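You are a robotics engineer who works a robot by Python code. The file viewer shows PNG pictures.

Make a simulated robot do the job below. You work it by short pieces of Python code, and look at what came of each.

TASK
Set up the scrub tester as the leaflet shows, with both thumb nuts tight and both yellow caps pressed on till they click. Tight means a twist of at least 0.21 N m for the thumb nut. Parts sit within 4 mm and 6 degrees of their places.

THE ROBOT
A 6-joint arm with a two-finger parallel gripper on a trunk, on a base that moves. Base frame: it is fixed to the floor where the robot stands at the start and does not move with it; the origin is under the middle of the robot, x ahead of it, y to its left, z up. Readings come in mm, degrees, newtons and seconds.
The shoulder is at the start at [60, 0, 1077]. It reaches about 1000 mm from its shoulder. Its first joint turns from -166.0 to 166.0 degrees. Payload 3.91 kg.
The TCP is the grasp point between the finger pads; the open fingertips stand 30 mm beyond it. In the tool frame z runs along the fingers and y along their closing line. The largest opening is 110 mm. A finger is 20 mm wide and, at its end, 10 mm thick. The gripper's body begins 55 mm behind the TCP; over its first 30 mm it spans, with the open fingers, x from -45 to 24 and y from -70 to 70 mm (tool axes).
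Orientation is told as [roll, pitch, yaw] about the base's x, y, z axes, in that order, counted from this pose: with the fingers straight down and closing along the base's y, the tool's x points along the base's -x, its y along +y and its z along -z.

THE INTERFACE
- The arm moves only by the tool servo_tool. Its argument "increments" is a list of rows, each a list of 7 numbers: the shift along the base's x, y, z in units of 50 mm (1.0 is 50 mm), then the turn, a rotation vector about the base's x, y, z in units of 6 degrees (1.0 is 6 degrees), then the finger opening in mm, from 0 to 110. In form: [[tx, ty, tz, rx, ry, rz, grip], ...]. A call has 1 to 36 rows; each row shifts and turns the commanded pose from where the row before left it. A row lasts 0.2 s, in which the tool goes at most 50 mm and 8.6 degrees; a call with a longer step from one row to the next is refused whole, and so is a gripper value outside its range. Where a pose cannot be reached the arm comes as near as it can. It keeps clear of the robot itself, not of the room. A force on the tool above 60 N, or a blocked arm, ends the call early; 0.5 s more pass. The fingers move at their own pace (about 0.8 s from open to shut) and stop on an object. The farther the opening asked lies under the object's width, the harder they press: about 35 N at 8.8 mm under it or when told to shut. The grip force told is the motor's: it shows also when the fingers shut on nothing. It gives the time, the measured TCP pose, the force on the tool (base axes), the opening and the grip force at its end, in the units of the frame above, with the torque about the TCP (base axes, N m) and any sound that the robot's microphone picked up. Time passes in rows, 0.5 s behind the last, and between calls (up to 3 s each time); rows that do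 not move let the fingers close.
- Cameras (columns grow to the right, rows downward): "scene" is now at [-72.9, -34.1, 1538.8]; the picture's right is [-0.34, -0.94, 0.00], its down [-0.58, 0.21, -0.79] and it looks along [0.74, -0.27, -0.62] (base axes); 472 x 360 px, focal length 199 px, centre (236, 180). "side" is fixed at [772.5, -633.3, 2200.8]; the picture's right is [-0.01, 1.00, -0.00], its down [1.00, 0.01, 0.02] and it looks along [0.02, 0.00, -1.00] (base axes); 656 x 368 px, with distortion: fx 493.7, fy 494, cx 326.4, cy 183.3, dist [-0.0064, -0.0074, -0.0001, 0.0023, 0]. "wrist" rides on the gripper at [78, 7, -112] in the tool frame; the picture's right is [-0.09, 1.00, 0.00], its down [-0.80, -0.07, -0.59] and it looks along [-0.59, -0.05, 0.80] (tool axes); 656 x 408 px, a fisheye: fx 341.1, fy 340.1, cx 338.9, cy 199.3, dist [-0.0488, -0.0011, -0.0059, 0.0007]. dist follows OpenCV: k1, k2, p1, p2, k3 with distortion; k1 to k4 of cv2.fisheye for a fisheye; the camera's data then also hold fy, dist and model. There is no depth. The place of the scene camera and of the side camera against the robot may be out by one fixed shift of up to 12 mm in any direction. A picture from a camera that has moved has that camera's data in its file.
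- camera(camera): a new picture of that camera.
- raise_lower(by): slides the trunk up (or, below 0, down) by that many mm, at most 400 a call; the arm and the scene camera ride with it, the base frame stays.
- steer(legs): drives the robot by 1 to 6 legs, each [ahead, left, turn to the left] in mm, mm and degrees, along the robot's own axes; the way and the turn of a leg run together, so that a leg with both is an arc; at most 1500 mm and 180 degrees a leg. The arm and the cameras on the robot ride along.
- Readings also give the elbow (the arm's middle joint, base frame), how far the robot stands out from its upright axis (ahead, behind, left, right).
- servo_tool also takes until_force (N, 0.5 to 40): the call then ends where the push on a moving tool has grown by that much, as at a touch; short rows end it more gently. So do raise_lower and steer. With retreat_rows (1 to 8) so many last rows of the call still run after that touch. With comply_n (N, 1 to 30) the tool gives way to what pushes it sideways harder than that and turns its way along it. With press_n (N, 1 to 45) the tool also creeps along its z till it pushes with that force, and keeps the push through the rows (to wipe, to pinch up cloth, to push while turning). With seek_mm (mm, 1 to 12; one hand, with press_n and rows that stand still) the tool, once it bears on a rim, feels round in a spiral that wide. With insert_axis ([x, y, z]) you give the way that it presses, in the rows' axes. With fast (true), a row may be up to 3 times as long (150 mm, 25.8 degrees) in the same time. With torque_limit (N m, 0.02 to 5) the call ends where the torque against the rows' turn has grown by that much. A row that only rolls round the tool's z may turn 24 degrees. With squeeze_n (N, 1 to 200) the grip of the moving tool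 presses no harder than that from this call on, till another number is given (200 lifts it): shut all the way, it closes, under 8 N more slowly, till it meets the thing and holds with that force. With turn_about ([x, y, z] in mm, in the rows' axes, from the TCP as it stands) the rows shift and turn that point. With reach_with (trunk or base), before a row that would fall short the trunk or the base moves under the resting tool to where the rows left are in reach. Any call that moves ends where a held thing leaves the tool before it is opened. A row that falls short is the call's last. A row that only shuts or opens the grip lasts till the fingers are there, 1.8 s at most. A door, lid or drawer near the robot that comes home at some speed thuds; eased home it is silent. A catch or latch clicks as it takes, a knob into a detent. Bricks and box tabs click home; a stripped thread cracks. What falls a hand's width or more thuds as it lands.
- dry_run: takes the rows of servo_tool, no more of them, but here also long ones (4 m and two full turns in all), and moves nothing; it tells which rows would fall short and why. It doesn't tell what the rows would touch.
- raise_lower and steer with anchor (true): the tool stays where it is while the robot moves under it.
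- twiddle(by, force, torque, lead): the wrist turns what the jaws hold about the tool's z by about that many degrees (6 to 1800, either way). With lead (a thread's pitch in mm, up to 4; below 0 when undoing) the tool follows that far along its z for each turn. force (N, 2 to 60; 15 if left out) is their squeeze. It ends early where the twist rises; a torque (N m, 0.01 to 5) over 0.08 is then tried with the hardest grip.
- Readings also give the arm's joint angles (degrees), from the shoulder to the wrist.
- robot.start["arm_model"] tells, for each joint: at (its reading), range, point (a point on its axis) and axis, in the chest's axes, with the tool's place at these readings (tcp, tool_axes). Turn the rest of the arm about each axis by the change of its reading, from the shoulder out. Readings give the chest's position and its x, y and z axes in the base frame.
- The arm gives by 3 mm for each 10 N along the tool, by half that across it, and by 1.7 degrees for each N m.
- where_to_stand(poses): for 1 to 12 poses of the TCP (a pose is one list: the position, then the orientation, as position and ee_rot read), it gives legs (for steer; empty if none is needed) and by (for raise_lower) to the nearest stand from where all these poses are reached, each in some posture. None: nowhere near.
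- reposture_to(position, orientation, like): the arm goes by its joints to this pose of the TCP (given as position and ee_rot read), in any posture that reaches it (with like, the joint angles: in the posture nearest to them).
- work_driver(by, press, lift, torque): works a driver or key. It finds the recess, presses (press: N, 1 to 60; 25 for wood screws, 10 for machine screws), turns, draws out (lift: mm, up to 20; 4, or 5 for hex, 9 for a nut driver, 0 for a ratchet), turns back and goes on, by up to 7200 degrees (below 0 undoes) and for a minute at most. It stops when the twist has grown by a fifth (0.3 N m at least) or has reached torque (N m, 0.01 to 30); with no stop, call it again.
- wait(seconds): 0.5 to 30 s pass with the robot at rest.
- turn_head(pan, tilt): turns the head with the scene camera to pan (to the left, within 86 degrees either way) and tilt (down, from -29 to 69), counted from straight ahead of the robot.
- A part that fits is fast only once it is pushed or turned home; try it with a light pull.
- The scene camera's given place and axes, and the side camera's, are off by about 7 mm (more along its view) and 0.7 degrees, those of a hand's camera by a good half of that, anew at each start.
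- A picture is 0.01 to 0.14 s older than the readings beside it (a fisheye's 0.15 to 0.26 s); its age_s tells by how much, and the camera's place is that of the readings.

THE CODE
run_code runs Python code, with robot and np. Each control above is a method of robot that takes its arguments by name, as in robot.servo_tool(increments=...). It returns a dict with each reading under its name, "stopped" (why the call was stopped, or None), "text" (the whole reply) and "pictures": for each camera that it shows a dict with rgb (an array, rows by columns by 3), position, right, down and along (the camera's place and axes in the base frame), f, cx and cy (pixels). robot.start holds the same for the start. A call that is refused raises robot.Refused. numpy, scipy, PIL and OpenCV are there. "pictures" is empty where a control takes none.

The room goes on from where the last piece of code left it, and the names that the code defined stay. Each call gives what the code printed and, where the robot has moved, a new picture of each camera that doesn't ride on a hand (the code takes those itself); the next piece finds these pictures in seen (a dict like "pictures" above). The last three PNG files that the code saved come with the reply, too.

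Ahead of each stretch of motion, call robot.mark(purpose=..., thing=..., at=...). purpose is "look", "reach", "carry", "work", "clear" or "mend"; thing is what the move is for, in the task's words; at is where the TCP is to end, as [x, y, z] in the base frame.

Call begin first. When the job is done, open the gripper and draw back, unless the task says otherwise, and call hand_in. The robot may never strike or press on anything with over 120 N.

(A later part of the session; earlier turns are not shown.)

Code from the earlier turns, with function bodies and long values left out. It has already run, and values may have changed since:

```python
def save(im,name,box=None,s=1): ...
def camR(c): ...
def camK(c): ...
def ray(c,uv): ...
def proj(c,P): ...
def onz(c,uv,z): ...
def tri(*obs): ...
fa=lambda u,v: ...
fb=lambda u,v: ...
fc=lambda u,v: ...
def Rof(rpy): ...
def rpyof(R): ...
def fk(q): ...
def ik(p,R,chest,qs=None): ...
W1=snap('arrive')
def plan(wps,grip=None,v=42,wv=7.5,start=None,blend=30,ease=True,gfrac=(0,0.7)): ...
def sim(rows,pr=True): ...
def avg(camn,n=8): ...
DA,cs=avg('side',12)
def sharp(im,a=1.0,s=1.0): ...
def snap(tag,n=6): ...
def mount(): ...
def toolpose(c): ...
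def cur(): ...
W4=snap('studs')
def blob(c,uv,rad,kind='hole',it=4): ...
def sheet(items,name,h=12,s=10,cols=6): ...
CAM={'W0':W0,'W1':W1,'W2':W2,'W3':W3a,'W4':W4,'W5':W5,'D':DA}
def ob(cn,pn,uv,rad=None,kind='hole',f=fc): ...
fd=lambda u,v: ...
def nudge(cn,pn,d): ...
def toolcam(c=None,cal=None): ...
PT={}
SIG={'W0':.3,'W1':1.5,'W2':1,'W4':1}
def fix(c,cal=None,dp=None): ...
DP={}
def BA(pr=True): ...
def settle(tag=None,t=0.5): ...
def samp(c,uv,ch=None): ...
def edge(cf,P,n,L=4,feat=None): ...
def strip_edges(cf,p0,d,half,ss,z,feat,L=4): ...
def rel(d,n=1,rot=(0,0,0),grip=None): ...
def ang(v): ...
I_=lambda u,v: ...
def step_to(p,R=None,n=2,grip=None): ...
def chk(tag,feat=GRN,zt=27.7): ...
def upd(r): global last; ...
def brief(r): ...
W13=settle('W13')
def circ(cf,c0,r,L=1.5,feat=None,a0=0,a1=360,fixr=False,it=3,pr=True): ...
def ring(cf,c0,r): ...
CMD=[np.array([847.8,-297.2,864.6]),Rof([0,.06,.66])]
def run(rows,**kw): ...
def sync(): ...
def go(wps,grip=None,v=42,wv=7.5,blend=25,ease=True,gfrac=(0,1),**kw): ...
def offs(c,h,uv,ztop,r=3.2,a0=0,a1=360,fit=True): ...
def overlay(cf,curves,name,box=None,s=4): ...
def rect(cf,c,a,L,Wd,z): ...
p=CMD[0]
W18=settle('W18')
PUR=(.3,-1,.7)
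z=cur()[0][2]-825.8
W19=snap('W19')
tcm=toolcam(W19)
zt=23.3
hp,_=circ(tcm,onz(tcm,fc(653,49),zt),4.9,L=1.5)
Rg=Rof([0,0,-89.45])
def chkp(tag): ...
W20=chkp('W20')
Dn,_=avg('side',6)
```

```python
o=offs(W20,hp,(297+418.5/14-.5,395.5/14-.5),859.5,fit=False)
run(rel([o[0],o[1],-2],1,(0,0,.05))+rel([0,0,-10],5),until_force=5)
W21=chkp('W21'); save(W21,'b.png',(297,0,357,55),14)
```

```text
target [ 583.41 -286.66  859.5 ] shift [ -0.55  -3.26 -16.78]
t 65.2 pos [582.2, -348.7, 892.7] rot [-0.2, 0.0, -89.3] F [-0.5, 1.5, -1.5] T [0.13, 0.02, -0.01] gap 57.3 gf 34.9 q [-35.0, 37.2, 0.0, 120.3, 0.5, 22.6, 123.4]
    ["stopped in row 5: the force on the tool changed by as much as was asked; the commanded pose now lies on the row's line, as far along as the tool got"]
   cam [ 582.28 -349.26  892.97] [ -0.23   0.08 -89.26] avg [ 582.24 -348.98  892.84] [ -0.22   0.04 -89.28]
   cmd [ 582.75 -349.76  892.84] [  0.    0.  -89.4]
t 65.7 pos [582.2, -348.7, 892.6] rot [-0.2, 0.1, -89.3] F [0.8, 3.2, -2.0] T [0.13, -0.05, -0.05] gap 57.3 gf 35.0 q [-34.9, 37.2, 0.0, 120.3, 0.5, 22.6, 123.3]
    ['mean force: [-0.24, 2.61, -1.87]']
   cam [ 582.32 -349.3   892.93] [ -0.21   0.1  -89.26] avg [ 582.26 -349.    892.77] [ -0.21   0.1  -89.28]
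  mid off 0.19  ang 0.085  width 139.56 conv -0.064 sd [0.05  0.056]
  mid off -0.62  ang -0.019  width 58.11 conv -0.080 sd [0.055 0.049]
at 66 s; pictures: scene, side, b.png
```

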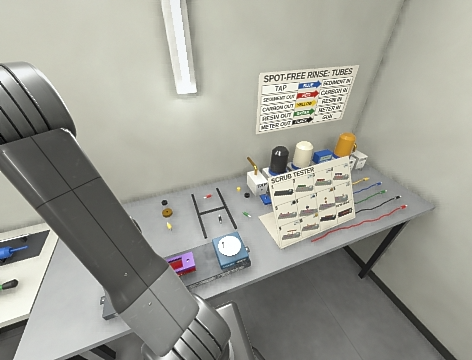

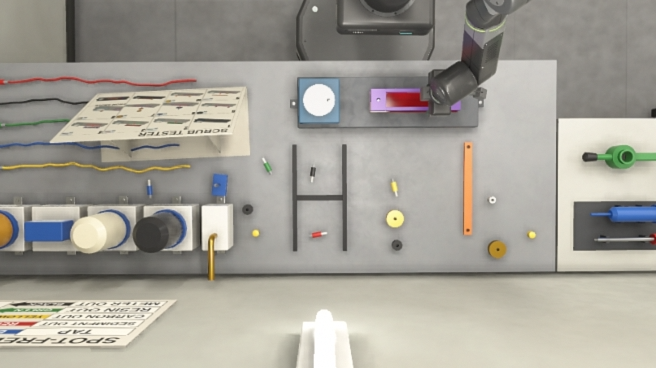

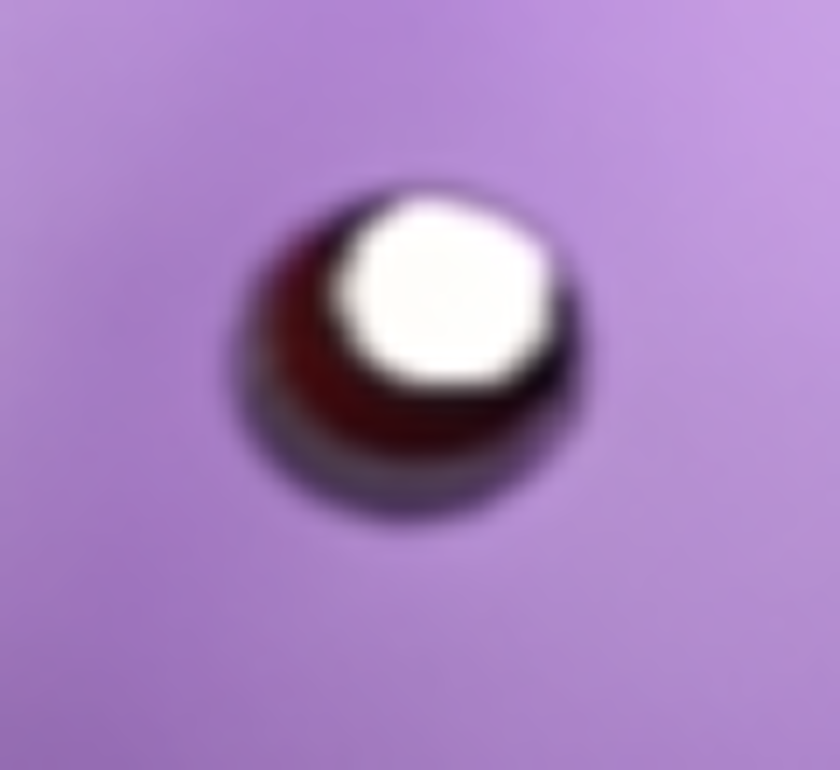

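```python
o=offs(W21,hp,(297+448/14-.5,290/14-.5),859.5,fit=False)
run(rel([.4,1.2,-1],1)+rel([0,0,-17],5)+rel([0,0,-6],4),until_force=7)
W22=settle('W22'); save(W22,'a.png',None,2)
```

```text
target [ 582.34 -287.56  859.5 ] shift [  0.9    0.9  -10.07]
t 68.2 pos [582.4, -348.5, 873.2] rot [-0.2, 0.0, -89.3] F [0.8, 0.5, -0.8] T [0.19, -0.09, -0.07] gap 57.3 gf 35.0 q [-34.9, 40.8, 0.0, 120.3, 0.4, 19.0, 123.5]
    ["stopped in row 10: the force on the tool changed by as much as was asked; the commanded pose now lies on the row's line, as far along as the tool got"]
   cam [ 583.14 -348.32  873.34] [ -0.15   0.08 -89.32] avg [ 582.77 -348.41  873.27] [ -0.18   0.04 -89.31]
   cmd [ 583.15 -348.56  873.27] [  0.    0.  -89.4]
t 68.7 pos [582.4, -348.5, 873.2] rot [-0.2, 0.0, -89.3] F [0.2, 0.7, -0.3] T [-0.14, -0.11, 0.08] gap 57.3 gf 35.3 q [-34.9, 40.8, 0.0, 120.3, 0.5, 19.0, 123.4]
    ['mean force: [-0.04, 0.79, -1.72]']
   cam [ 583.09 -348.36  873.3 ] [ -0.16   0.11 -89.33] avg [ 582.74 -348.43  873.25] [ -0.18   0.06 -89.32]
at 69 s; pictures: scene, side, a.png
```

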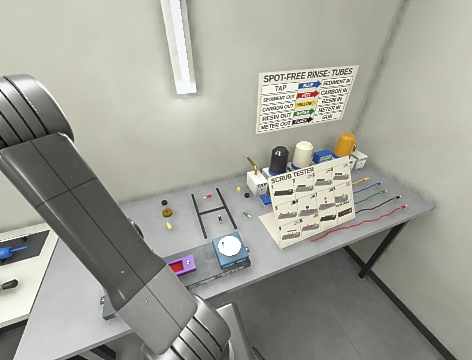

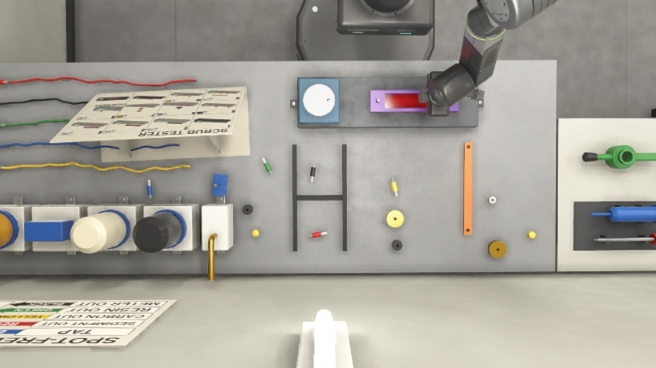

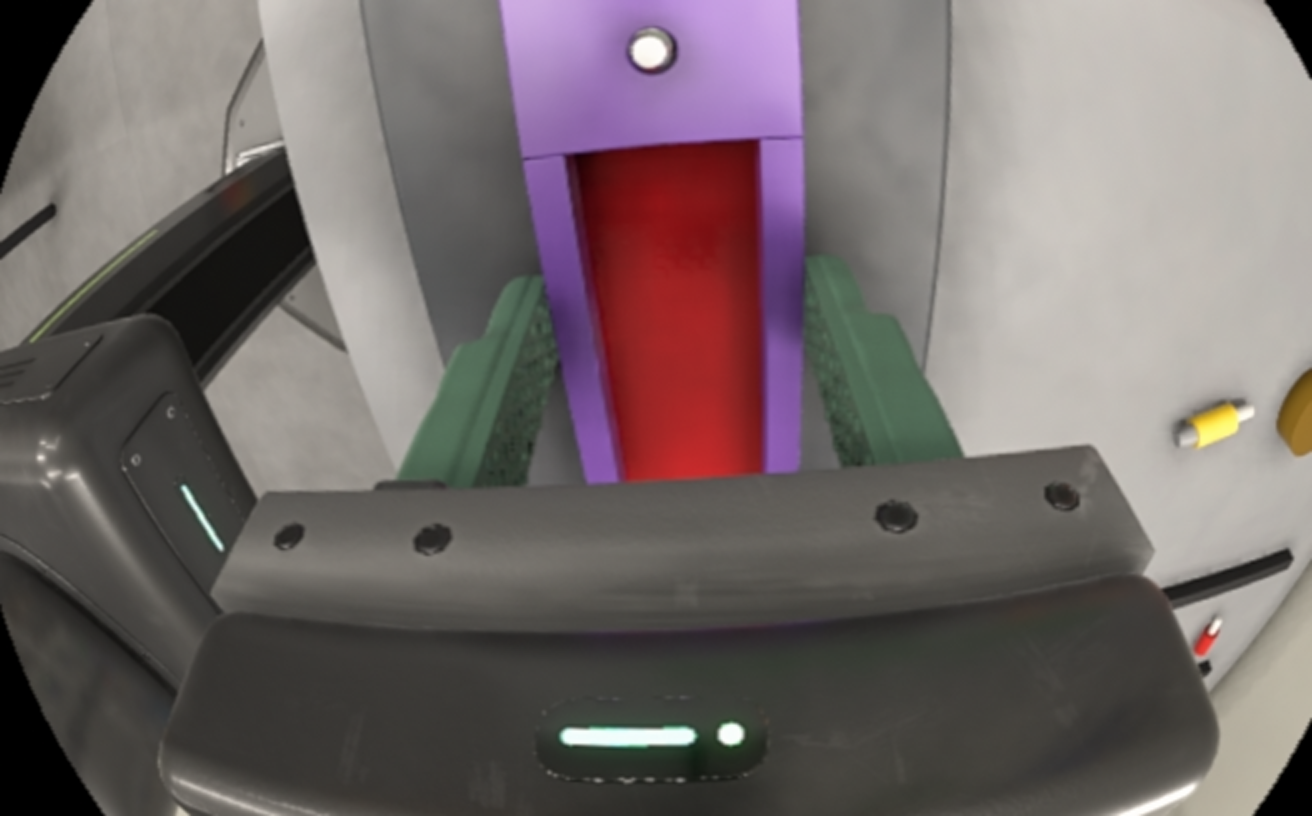

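```python
Df=fix(DA); c1=fix(W1,None,DP['W1'])
N1,_=circ(Df,onz(Df,fb(709,781),808),14,L=6); N2,_=circ(Df,onz(Df,fb(109,638),808),14,L=6)
K1,_=circ(Df,onz(Df,fb(1247,739),808),10,L=6,feat=(.5,.5,-1)); K2,_=circ(Df,onz(Df,fb(143,732),808),10,L=6,feat=(.5,.5,-1))
print(tri((Df,blob(DA,fb(710,782),3.5,'dark')),(c1,blob(W1,fc(599,443),4.5,'dark'))))
def cyl(cf,c,r,z0,z1): return [ring(cf,[c[0],c[1],z],r) for z in(z0,z1)]
c13=fix(W13,None,DP['W13']);c4=fix(W4,None,DP['W4'])
B0=onz(Df,(219.3,184.5),820);print(B0)
sheet([(c1,proj(c1,N1),'N1',cyl(c1,N1,14,800,816)),(c1,proj(c1,N1),'N1'),(c1,proj(c1,N2),'N2',cyl(c1,N2,14,800,816)),(c13,proj(c13,K1),'K1',cyl(c13,K1,10,800,816)),(c1,proj(c1,B0),'B'),(c4,proj(c4,B0),'B')],'a.png',h=22,s=10,cols=3)
```

```text
circ [ 984.28 -426.22  808.  ] dia 30.88 res 0.39
  circ [ 886.01 -847.95  808.  ] dia 30.18 res 0.40
  circ [952.34 -45.45 808.  ] dia 20.63 res 0.67
  circ [ 952.45 -824.73  808.  ] dia 18.54 res 0.18
(array([ 984.007, -426.303,  818.735]), array([0.471, 0.471]))
[ 816.991 -924.123  820.   ]
at 69 s; pictures: a.png
```

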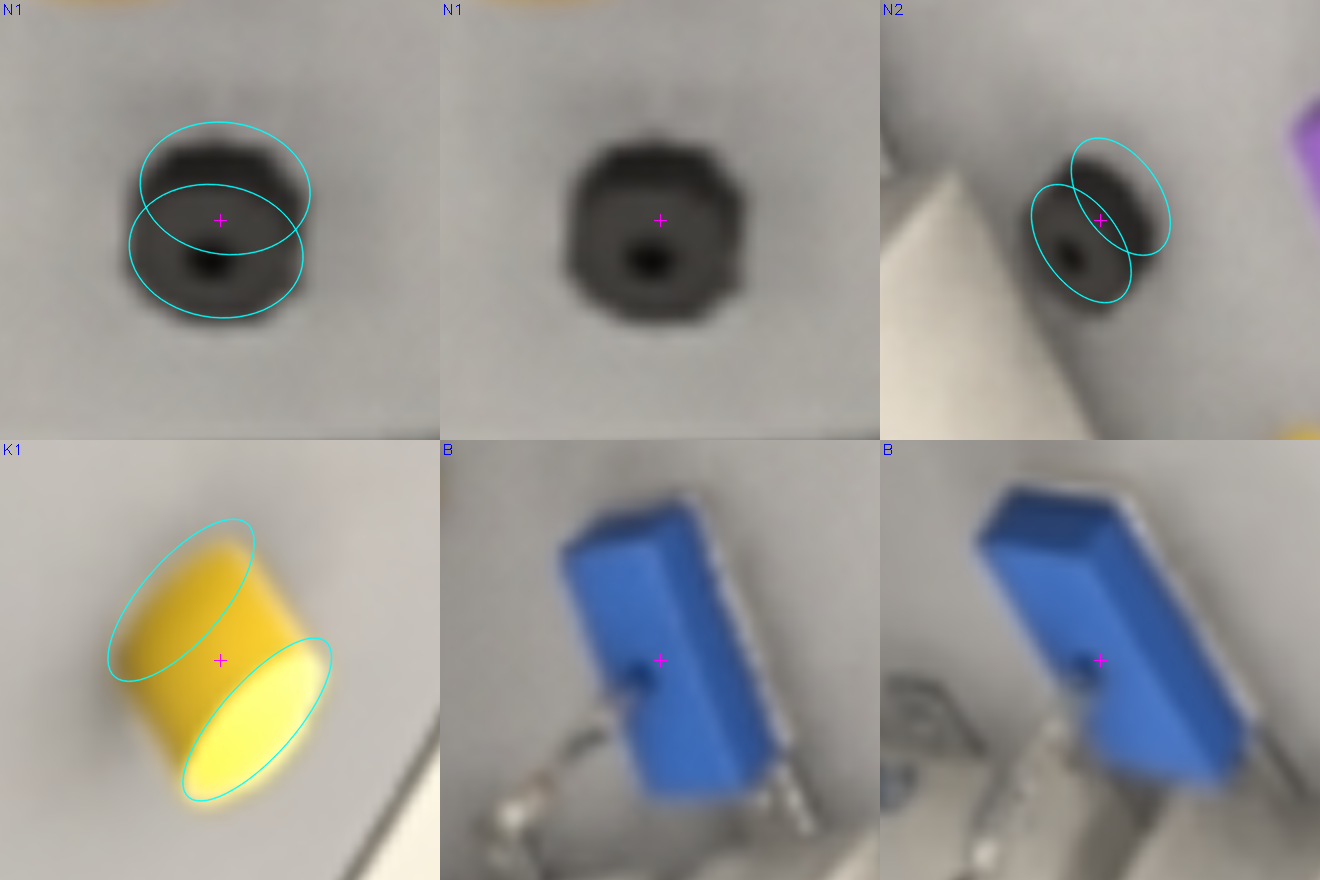

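```python
print('table back edge',onz(Df,(400,271.5),800),'wall foot',onz(Df,(400,275),800),onz(Df,(400,275),700))
robot.mark(purpose='clear',thing='purple frame',at=[583,-348,915])
run(rel([0,0,0],1,grip=70))
robot.mark(purpose='reach',thing='thumb nut',at=[984,-426,834])
p=CMD[0]
go([((p[0],p[1],925),None),((975,-426,905),[0,0,0]),((983,-426,862),None)],grip=48,gfrac=(.35,1),blend=22)
W23=settle('W23'); save(W23,'a.png',None,2); save(W23,'b.png',(270,80,410,200),8)
```

```text
table back edge [1061.757 -414.107  800.   ] wall foot [1071.768 -414.006  800.   ] [1092.854 -398.091  700.   ]
t 69.2 pos [582.6, -349.0, 872.7] rot [-0.2, 0.0, -89.3] F [0.3, 0.8, 0.5] T [-0.01, -0.01, 0.02] gap 69.2 gf 0.1 q [-34.9, 40.9, 0.0, 120.3, 0.4, 18.9, 123.4]
    ['mean force: [-0.52, 0.78, -0.37]']
   cam [ 583.33 -348.84  872.84] [ -0.18   0.07 -89.34] avg [ 582.96 -348.92  872.77] [ -0.19   0.04 -89.32]
   cmd [ 583.15 -348.56  873.27] [  0.    0.  -89.4]
t 72.9 pos [984.4, -424.9, 860.5] rot [-0.3, -0.1, 0.2] F [0.2, -0.1, -0.1] T [0.0, -0.04, 0.0] gap 47.6 gf 0.1 q [-9.7, 70.3, 0.0, 45.5, -0.3, 64.0, 9.3]
   cam [ 984.11 -424.44  861.01] [-0.31 -0.04  0.15] avg [ 984.26 -424.67  860.75] [-0.3  -0.07  0.17]
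   cmd [ 983. -426.  862.] [-0.  0.  0.]
t 73.4 pos [984.4, -424.9, 860.7] rot [-0.3, -0.1, 0.2] F [-0.3, -0.2, 0.2] T [0.0, -0.01, -0.01] gap 47.6 gf 0.1 q [-9.7, 70.3, 0.0, 45.6, -0.3, 63.9, 9.3]
    ['mean force: [-0.06, -0.11, -0.15]']
   cam [ 984.1  -424.39  861.16] [-0.31 -0.09  0.12] avg [ 984.25 -424.65  860.93] [-0.3  -0.09  0.16]
at 73 s; pictures: scene, side, a.png, b.png
```

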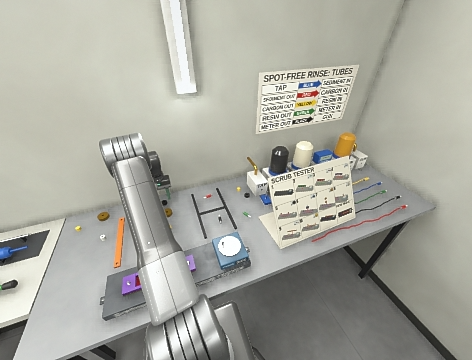

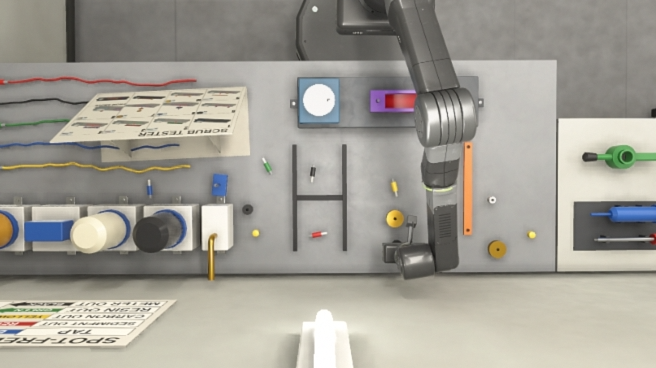

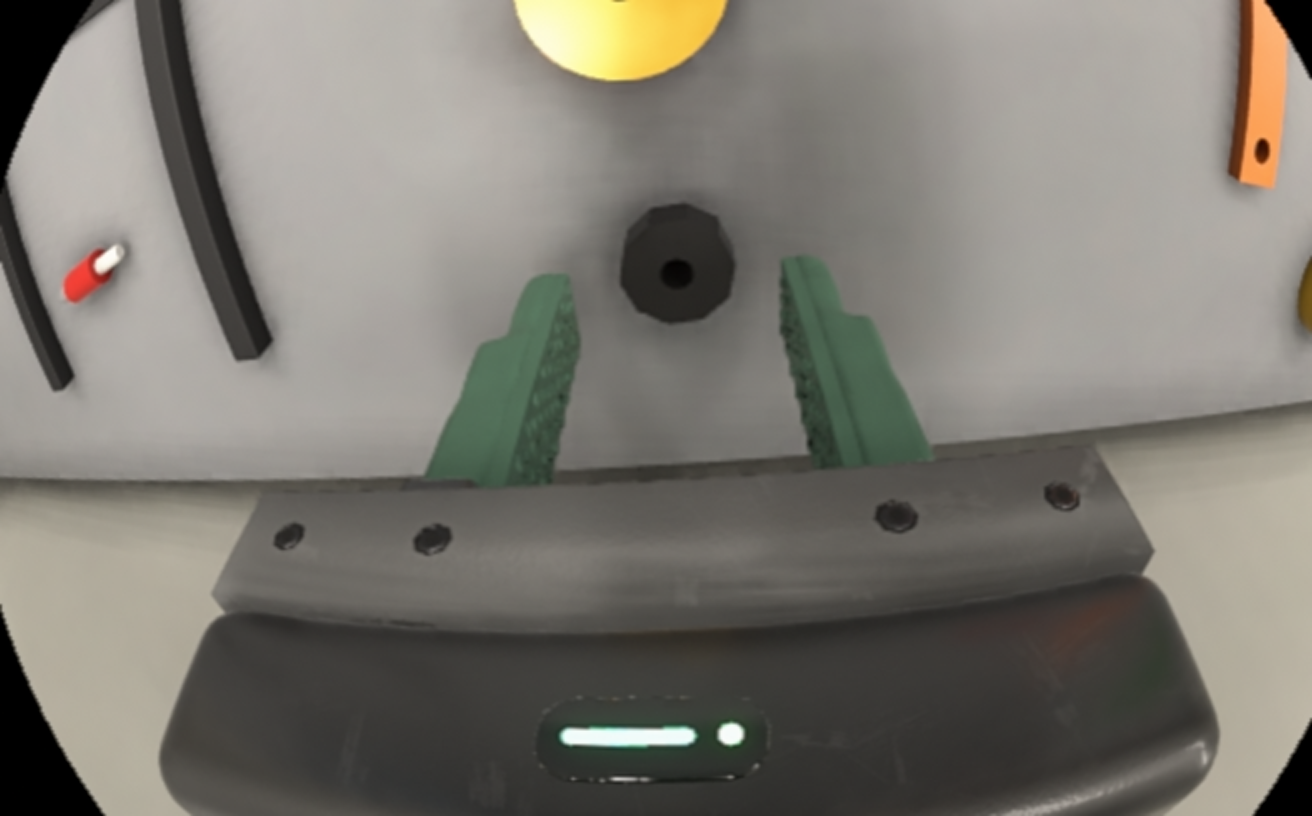

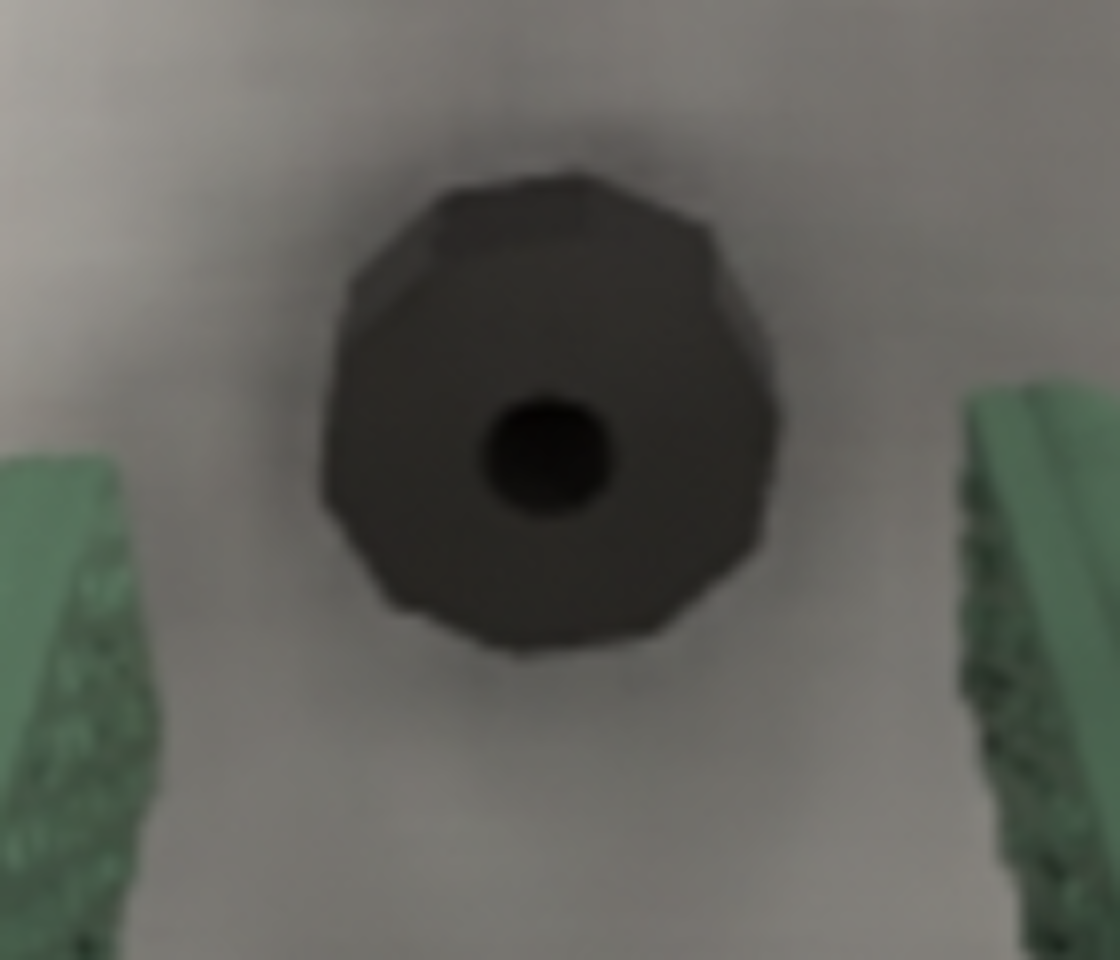

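```python
f8=lambda u,v:(270+(u+.5)/8-.5,80+(v+.5)/8-.5)
tcm=toolcam(W23); z=cur()[0][2]-818
V=onz(tcm,[f8(*a) for a in [(436,262),(587,243),(781,414),(759,545),(660,633),(522,658),(395,606),(322,495)]],z)
h,_=circ(tcm,onz(tcm,f8(548,457),z),4.3)
print(np.hypot(*(V-h)[:,:2].T),[round(ang(v-h)%36,1) for v in V])
for a,b in((0,(446,193)),(1,(583,172))):
    d=ray(tcm,f8(*b)); t=(V[a][0]-tcm['position'][0])/d[0]; print((tcm['position']+t*d)-V[a])
p,R=cur(); print(p+R@h)
ob('W23','n1',proj(tcm,h),f=I_);ob('W1','n1',(599,443),4.5,'dark');ob('D','n1',(710,782),3.5,'dark',fb);ob('W23','oF',(1262,151),(6,9),'dark');SIG['W23']=.6
BA(['n1','oF'])
```

```text
circ [ 0.93 -0.   42.93] dia 8.21 res 0.04
[15.007 14.827 14.919 14.931 14.792 14.86  14.663 14.566] [np.float64(13.8), np.float64(13.9), np.float64(10.6), np.float64(11.4), np.float64(10.9), np.float64(11.1), np.float64(11.1), np.float64(12.2)]
[ 0.     0.167 12.248]
[-0.    -0.121 12.913]
[ 983.388 -424.878  817.999]
cost 53.9 W [-2.047 -0.627  0.482 -0.171  0.287 -0.588] [0.511 0.186 0.931 0.143 0.105 0.108] 
D [ 2.275 -4.938 -2.461  0.571 -0.103 -0.288] I [-0.022  1.101 -1.61  -0.178  0.266] [0.176 0.862 0.473 0.129 0.603] F [ 1.133 -0.018 -0.154] rms 0.168 0.3
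{'W0': [-0.36, 0.15, -0.29], 'W1': [0.68, -2.06, 0.21], 'W2': [0.79, 1.95, 1.12], 'W4': [1.03, 0.51, -1.11], 'W5b': [0.22, 1.23, -0.14], 'W6': [-0.36, -0.3, 0.14], 'W9': [0.18, 0.42, -0.14], 'W8': [-0.99, -1.62, 0.97], 'W13': [0.4, 1.19, 0.11], 'W14': [-0.31, -1.81, -0.42], 'W23': [0.14, -0.89, -0.24]}
n1 [ 983.04 -425.48  818.85] [('W23', [0.0, 0.2]), ('W1', [0.3, -0.2]), ('D', [-0.1, -0.2])]
oF [ 940.45 -225.42  808.38] [('W1', [0.1, 0.2]), ('D', [0.0, 0.2]), ('W23', [-0.1, -0.3])]
at 73 s; pictures: none, as the robot has not moved
```

```python
go([((CMD[0][0]-.8,CMD[0][1]-.1,835),[0,0,-11.7])],v=12,wv=5)
run(rel([0,0,0],1,grip=16))
W24=snap('W24'); save(W24,'b.png',(270,100,410,220),8)
zn=cur()[0][2]-818; tcm=toolcam(W24); hn,_=circ(tcm,[0,0,zn],4.1,L=2.5)
```

```text
t 74.5 pos [982.9, -425.6, 833.9] rot [0.0, -0.1, -11.5] F [-0.1, 0.0, -0.9] T [-0.01, 0.01, 0.02] gap 47.6 gf 0.1 q [-9.5, 72.6, 0.0, 45.5, 0.0, 61.9, 20.7]
   cam [ 982.7  -426.07  833.07] [  0.     0.03 -11.43] avg [ 982.8  -425.84  833.48] [  0.    -0.03 -11.46]
   cmd [ 982.2 -426.1  835. ] [  0.    0.  -11.7]
t 75.7 pos [983.2, -425.7, 834.3] rot [-0.1, 0.0, -11.5] F [-0.1, -0.4, -0.4] T [0.02, 0.0, -0.01] gap 26.8 gf 34.7 q [-9.5, 72.6, 0.0, 45.4, -0.1, 62.0, 20.7]
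    ['mean force: [-0.2, 0.17, 0.0]']
   cam [ 982.92 -426.09  833.53] [ -0.03   0.07 -11.42] avg [ 983.06 -425.9   833.91] [ -0.06   0.04 -11.46]
   cmd [ 982.2 -426.1  835. ] [  0.    0.  -11.7]
  circ [ 0.04  0.03 15.91] dia 8.32 res 0.06
at 76 s; pictures: scene, side, b.png
```

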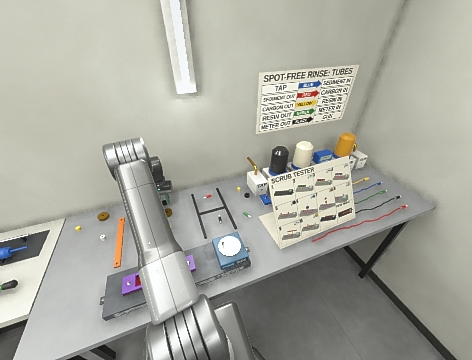

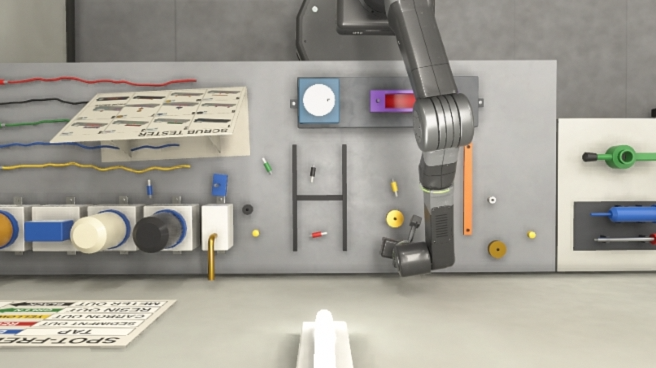

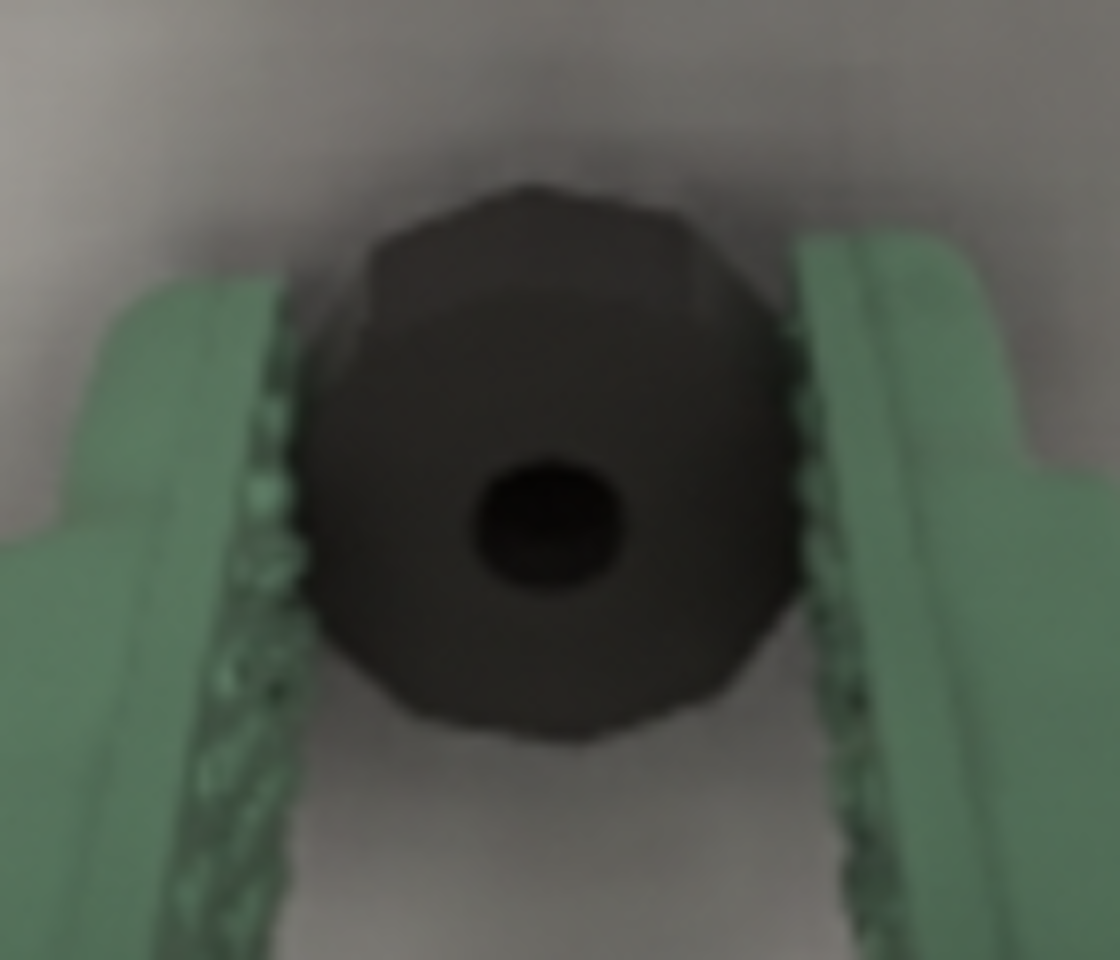

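```python
robot.mark(purpose='carry',thing='thumb nut',at=[582,-287,892])
p=CMD[0]; Rn=Rof([0,0,90.7])
rows=plan([((p[0],p[1],900),None),((582.4,-287.4,965),Rn),((582.4,-287.4,938),Rn)],start=(CMD[0].copy(),CMD[1].copy()),blend=20)
print(robot.dry_run(increments=rows)['text']); run(rows)
W25=settle('W25'); save(W25,'a.png',None,2)
tcm=toolcam(W25); hn,_=circ(tcm,[0,0,zn],4.1,L=2)
```

```text
every row is in reach
t 79.8 pos [581.1, -286.8, 939.1] rot [-0.1, 0.1, 90.9] F [-0.1, -0.6, 0.8] T [0.0, 0.0, 0.0] gap 26.8 gf 34.7 q [-43.6, 31.2, 0.0, 114.9, -0.2, 33.8, -47.4]
   cam [ 582.28 -286.33  939.35] [-0.1   0.06 90.82] avg [ 581.69 -286.56  939.22] [-0.1   0.08 90.86]
   cmd [ 582.4 -287.4  938. ] [ 0.   0.  90.7]
t 80.3 pos [582.9, -288.8, 938.0] rot [-0.1, 0.2, 90.8] F [-0.6, 0.2, 0.2] T [0.0, 0.0, 0.03] gap 26.8 gf 34.9 q [-43.5, 31.3, 0.0, 115.0, -0.3, 33.7, -47.5]
    ['mean force: [-0.23, -0.45, -0.17]']
   cam [ 583.6  -288.01  938.64] [-0.05  0.2  90.86] avg [ 583.25 -288.41  938.32] [-0.07  0.2  90.83]
  circ [ 0.14  0.07 15.91] dia 8.18 res 0.03
at 80 s; pictures: scene, side, a.png
```

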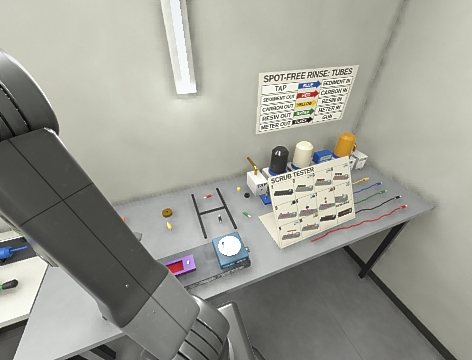

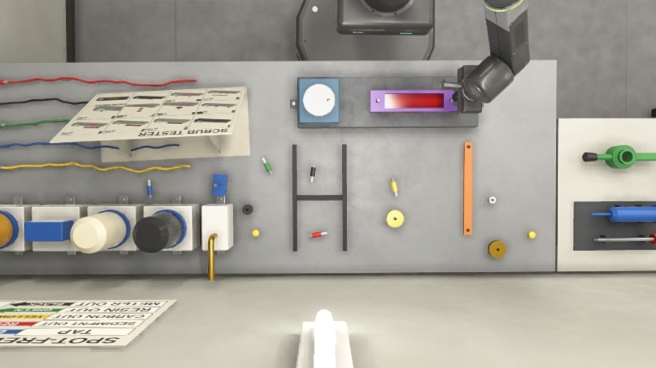

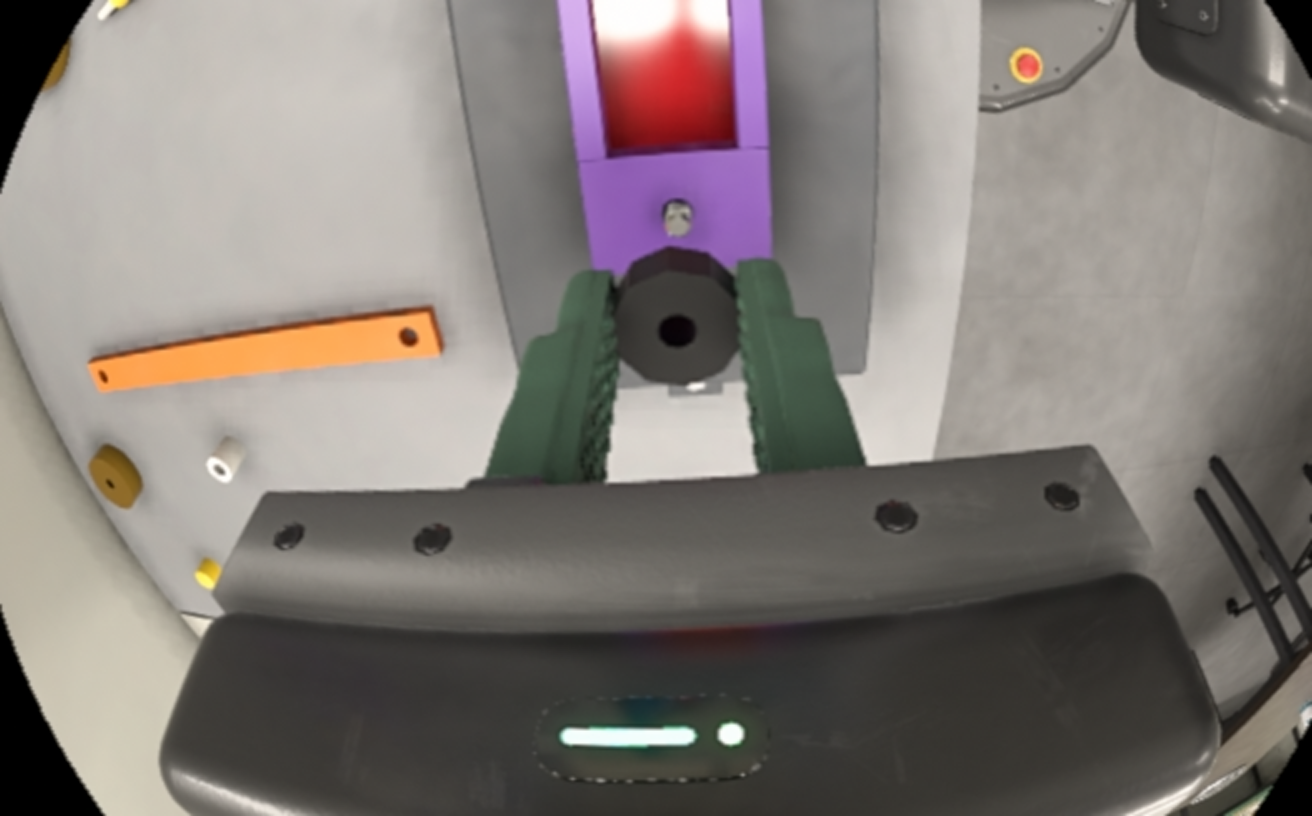

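```python
def wcam(c,pose=None):
    p,R=pose or cur(); d=toolcam(c); d['position']=p+R@d['position']; d['right'],d['down'],d['along']=(R@camR(d)).T; return d
dS=(PT['sR']-PT['sL'])*[1,1,0]; dS/=np.linalg.norm(dS); nS=np.array([-dS[1],dS[0],0])
def frame_fit(cf,stud,ss,zf=848.5,pr=True):
    """frame's window-end midpoint near this stud, in cf's world"""
    S=PT[stud].copy(); d=dS if stud=='sL' else -dS; n=np.array([-d[1],d[0],0])
    for it in range(3):
        S[2]=zf
        E=[edge(cf,S+np.array(ss)[:,None]*d+sg*29*n,n,3.5,PUR)[0] for sg in(-1,1)]
        o=[np.median((e-S)@n) for e in E]; wd=o[1]-o[0]
        S=S+n*(o[0]+o[1])/2
        if it<2: zf=cf['position'][2]-(cf['position'][2]-zf)*58/wd
    E,st=edge(cf,S+20*d+np.linspace(-15,15,21)[:,None]*n,d,3.5,(0,0,1)); e=np.median((E-S)@d)
    Q=S+e*d
    if pr:print('  frame end mid',Q.round(2),'sd',((E-S)@d).std().round(2))
    return Q
print(frame_fit(wcam(W25),'sL',np.arange(0,60,2)))
W25=settle('W25',1.0)
cf=wcam(W25); Q=frame_fit(cf,'sL',np.arange(0,60,2))
T=onz(cf,fc(678,224),Q[2]+10.5); print(T,T-Q)
sheet([(cf,proj(cf,T),'stud',[ring(cf,T,3)]),(cf,proj(cf,T),'stud',[ring(cf,T-[0,0,10.5],4),ring(cf,Q-20*dS,5)]),(cf,proj(cf,T),'')],'a.png',h=16,s=14,cols=3)
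P22=(np.array([582.74,-348.43,873.25]),Rof([-.18,.06,-89.32])); c22=wcam(W22,P22)
Q22=frame_fit(c22,'sL',np.arange(0,44,2)); T22,_=circ(c22,onz(c22,fc(649,50),Q22[2]+10.5),3.2,L=1); print(T22-Q22)
```

```text
frame end mid [ 583.53 -309.49  851.07] sd 0.09
[ 583.531 -309.488  851.07 ]
t 81.3 pos [582.9, -288.7, 938.0] rot [-0.1, 0.2, 90.8] F [-0.5, 0.4, -0.1] T [-0.04, 0.04, 0.02] gap 26.8 gf 35.1 q [-43.5, 31.3, 0.0, 115.0, -0.3, 33.7, -47.5]
    ['mean force: [-0.13, 0.2, 0.05]']
   cam [ 583.59 -288.03  938.73] [-0.05  0.2  90.86] avg [ 583.25 -288.36  938.36] [-0.07  0.2  90.83]
  frame end mid [ 583.54 -309.42  850.98] sd 0.09
[ 582.994 -289.736  861.478] [-0.545 19.683 10.5  ]
  frame end mid [ 582.26 -307.75  850.35] sd 0.04
  circ [ 581.98 -286.74  860.85] dia 6.14 res 0.04
[-0.282 21.015 10.5  ]
at 81 s; pictures: scene, side, a.png
```

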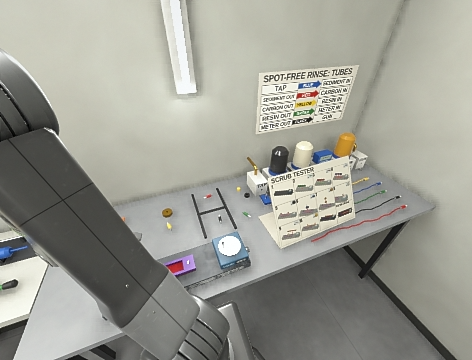

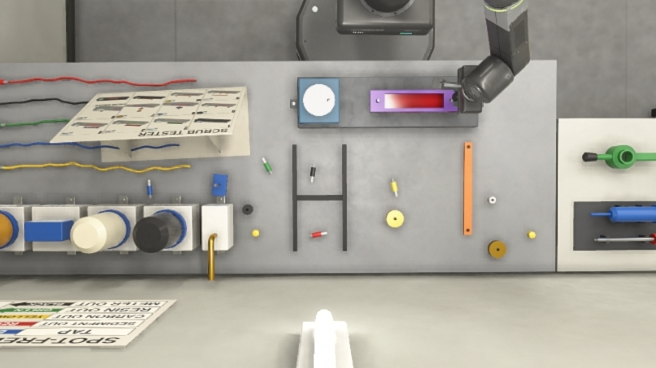

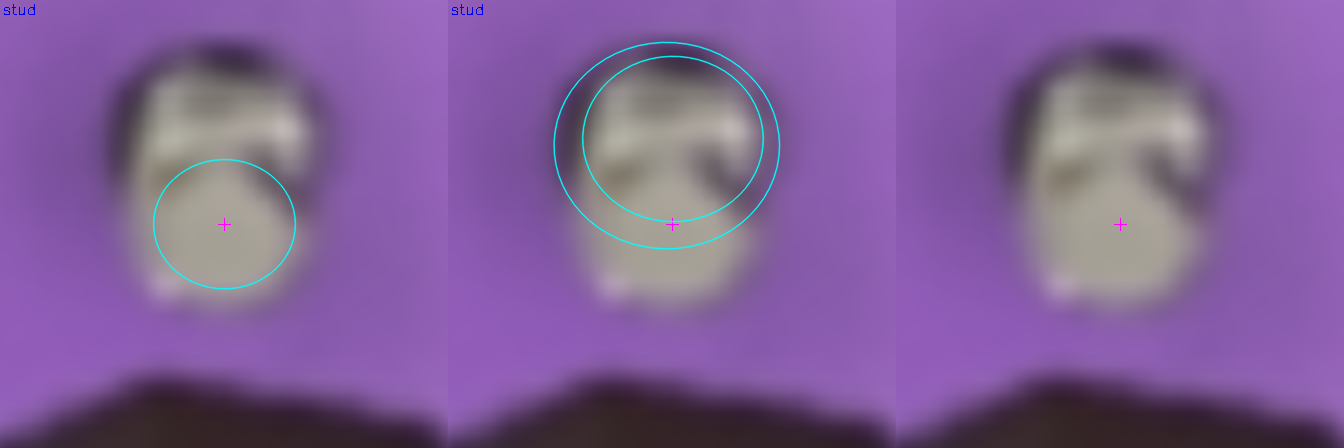

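```python
go([((CMD[0][0],CMD[0][1],896.5),None)],v=20)
def nutoff(tag,stud,dq,h):
    c=settle(tag); cf=wcam(c); Q=frame_fit(cf,stud,np.arange(14,56,2)); p,R=cur()
    o=Q+np.array([*dq,9.5])-(p+R@np.array(h)); print('  shift needed',o.round(2)); return o
o=nutoff('W26','sL',(-.35,20.8),[.1,.05,33.9]); save(CAM['W26'],'a.png',(200,0,470,250),4)
```

```text
t 82.4 pos [582.3, -288.3, 895.3] rot [-0.1, 0.3, 90.8] F [0.5, 0.1, 0.5] T [-0.02, -0.05, -0.03] gap 26.8 gf 35.3 q [-43.4, 38.0, 0.0, 115.9, -0.3, 26.1, -47.5]
   cam [ 581.88 -289.23  896.61] [-0.13  0.21 90.77] avg [ 582.09 -288.76  895.95] [-0.11  0.25 90.78]
   cmd [ 582.4 -287.4  896.5] [ 0.   0.  90.7]
t 82.9 pos [582.4, -288.2, 895.6] rot [-0.1, 0.2, 90.8] F [0.1, -0.9, -0.6] T [0.02, -0.03, 0.0] gap 26.8 gf 35.1 q [-43.5, 37.9, 0.0, 115.9, -0.3, 26.2, -47.4]
    ['mean force: [0.09, 0.03, -0.17]']
   cam [ 581.84 -289.1   896.79] [-0.15  0.2  90.77] avg [ 582.12 -288.65  896.2 ] [-0.12  0.2  90.78]
  frame end mid [ 582.49 -309.5   849.69] sd 0.1
  shift needed [-0.    0.17 -3.11]
at 83 s; pictures: scene, side, a.png
```

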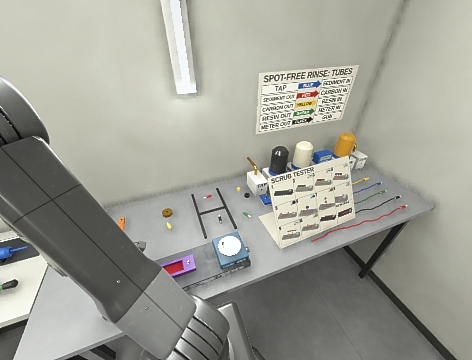

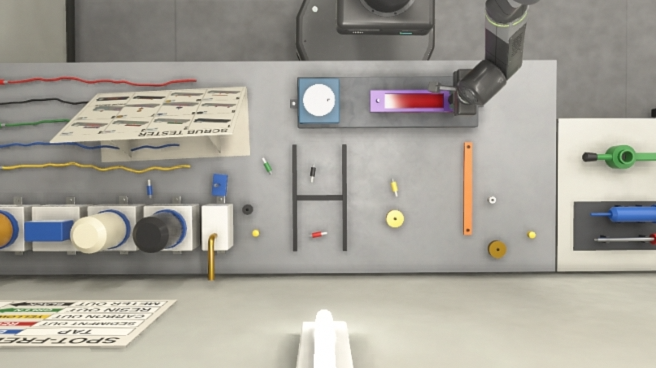

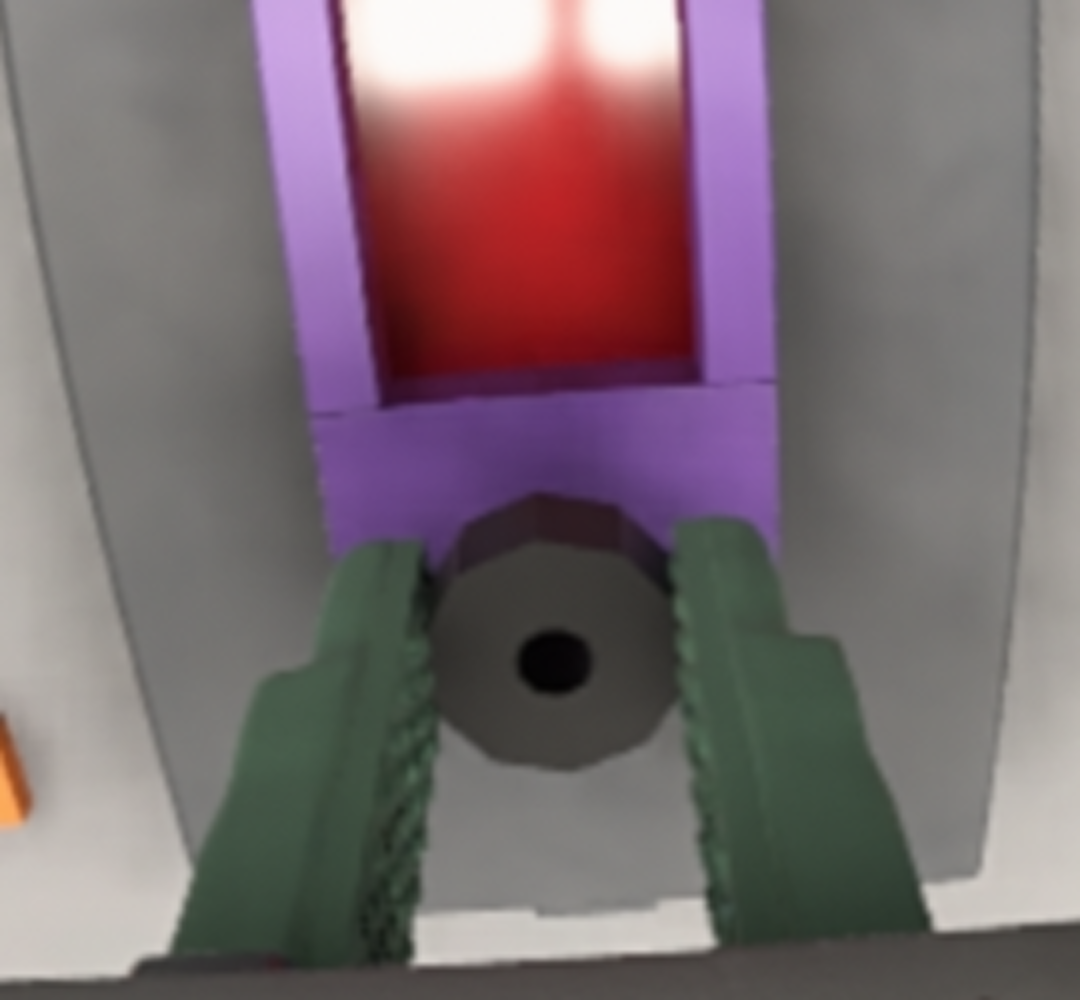

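```python
run(rel([0,0,-10],8),until_force=6)
```

```text
t 84.9 pos [582.8, -288.3, 889.3] rot [0.0, 0.2, 90.8] F [-0.8, 0.4, -1.4] T [0.02, 0.07, -0.01] gap 26.8 gf 34.9 q [-43.4, 39.2, 0.0, 115.9, -0.1, 24.9, -47.6]
    ["stopped in row 7: the force on the tool changed by as much as was asked; the commanded pose now lies on the row's line, as far along as the tool got"]
   cam [ 583.5  -287.57  888.97] [ 0.05  0.14 90.87] avg [ 583.15 -287.94  889.13] [ 0.02  0.17 90.83]
   cmd [ 582.4  -287.4   889.13] [ 0.   0.  90.7]
at 85 s; pictures: scene, side
```

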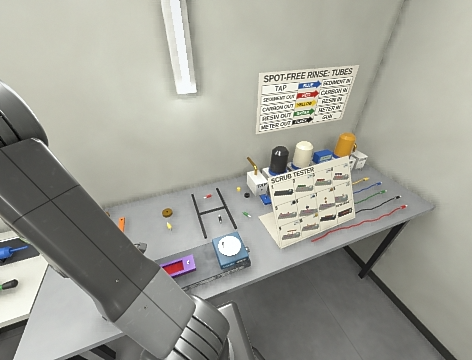

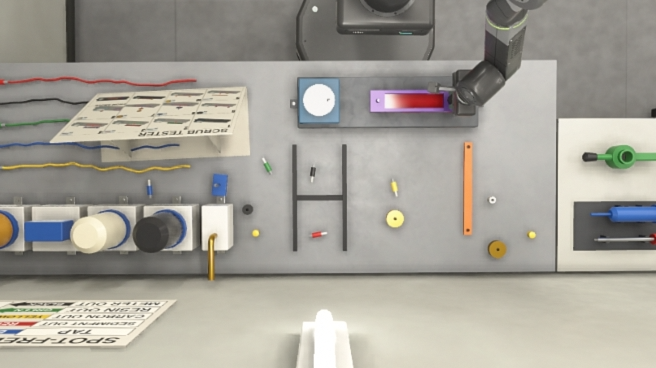

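```python
robot.mark(purpose='work',thing='thumb nut',at=[582,-287,884])
rows=rel([0,0,0],9,(0,0,-215.9)); print(robot.dry_run(increments=rows)['text'])
run(rows,press_n=4,torque_limit=0.28)
W27=snap('W27'); save(W27,'a.png',(200,0,470,250),4); circ(toolcam(W27),[0,0,zn],4.1,L=2)
```

```text
every row is in reach
t 87.5 pos [582.3, -287.2, 888.5] rot [-0.2, 0.0, -125.3] F [-0.7, 0.3, 1.7] T [0.06, -0.02, 0.08] gap 26.8 gf 35.3 q [-43.3, 39.3, 0.0, 115.7, 0.4, 25.0, 167.8]
   cam [ 583.04 -286.63  889.41] [  -0.26   -0.03 -125.22] avg [ 582.67 -286.91  888.96] [  -0.23   -0.01 -125.26]
   cmd [ 582.4  -287.4   888.96] [   0.     0.  -125.2]
  circ [ 0.26  0.1  15.91] dia 8.26 res 0.08
at 87 s; pictures: scene, side, a.png
```

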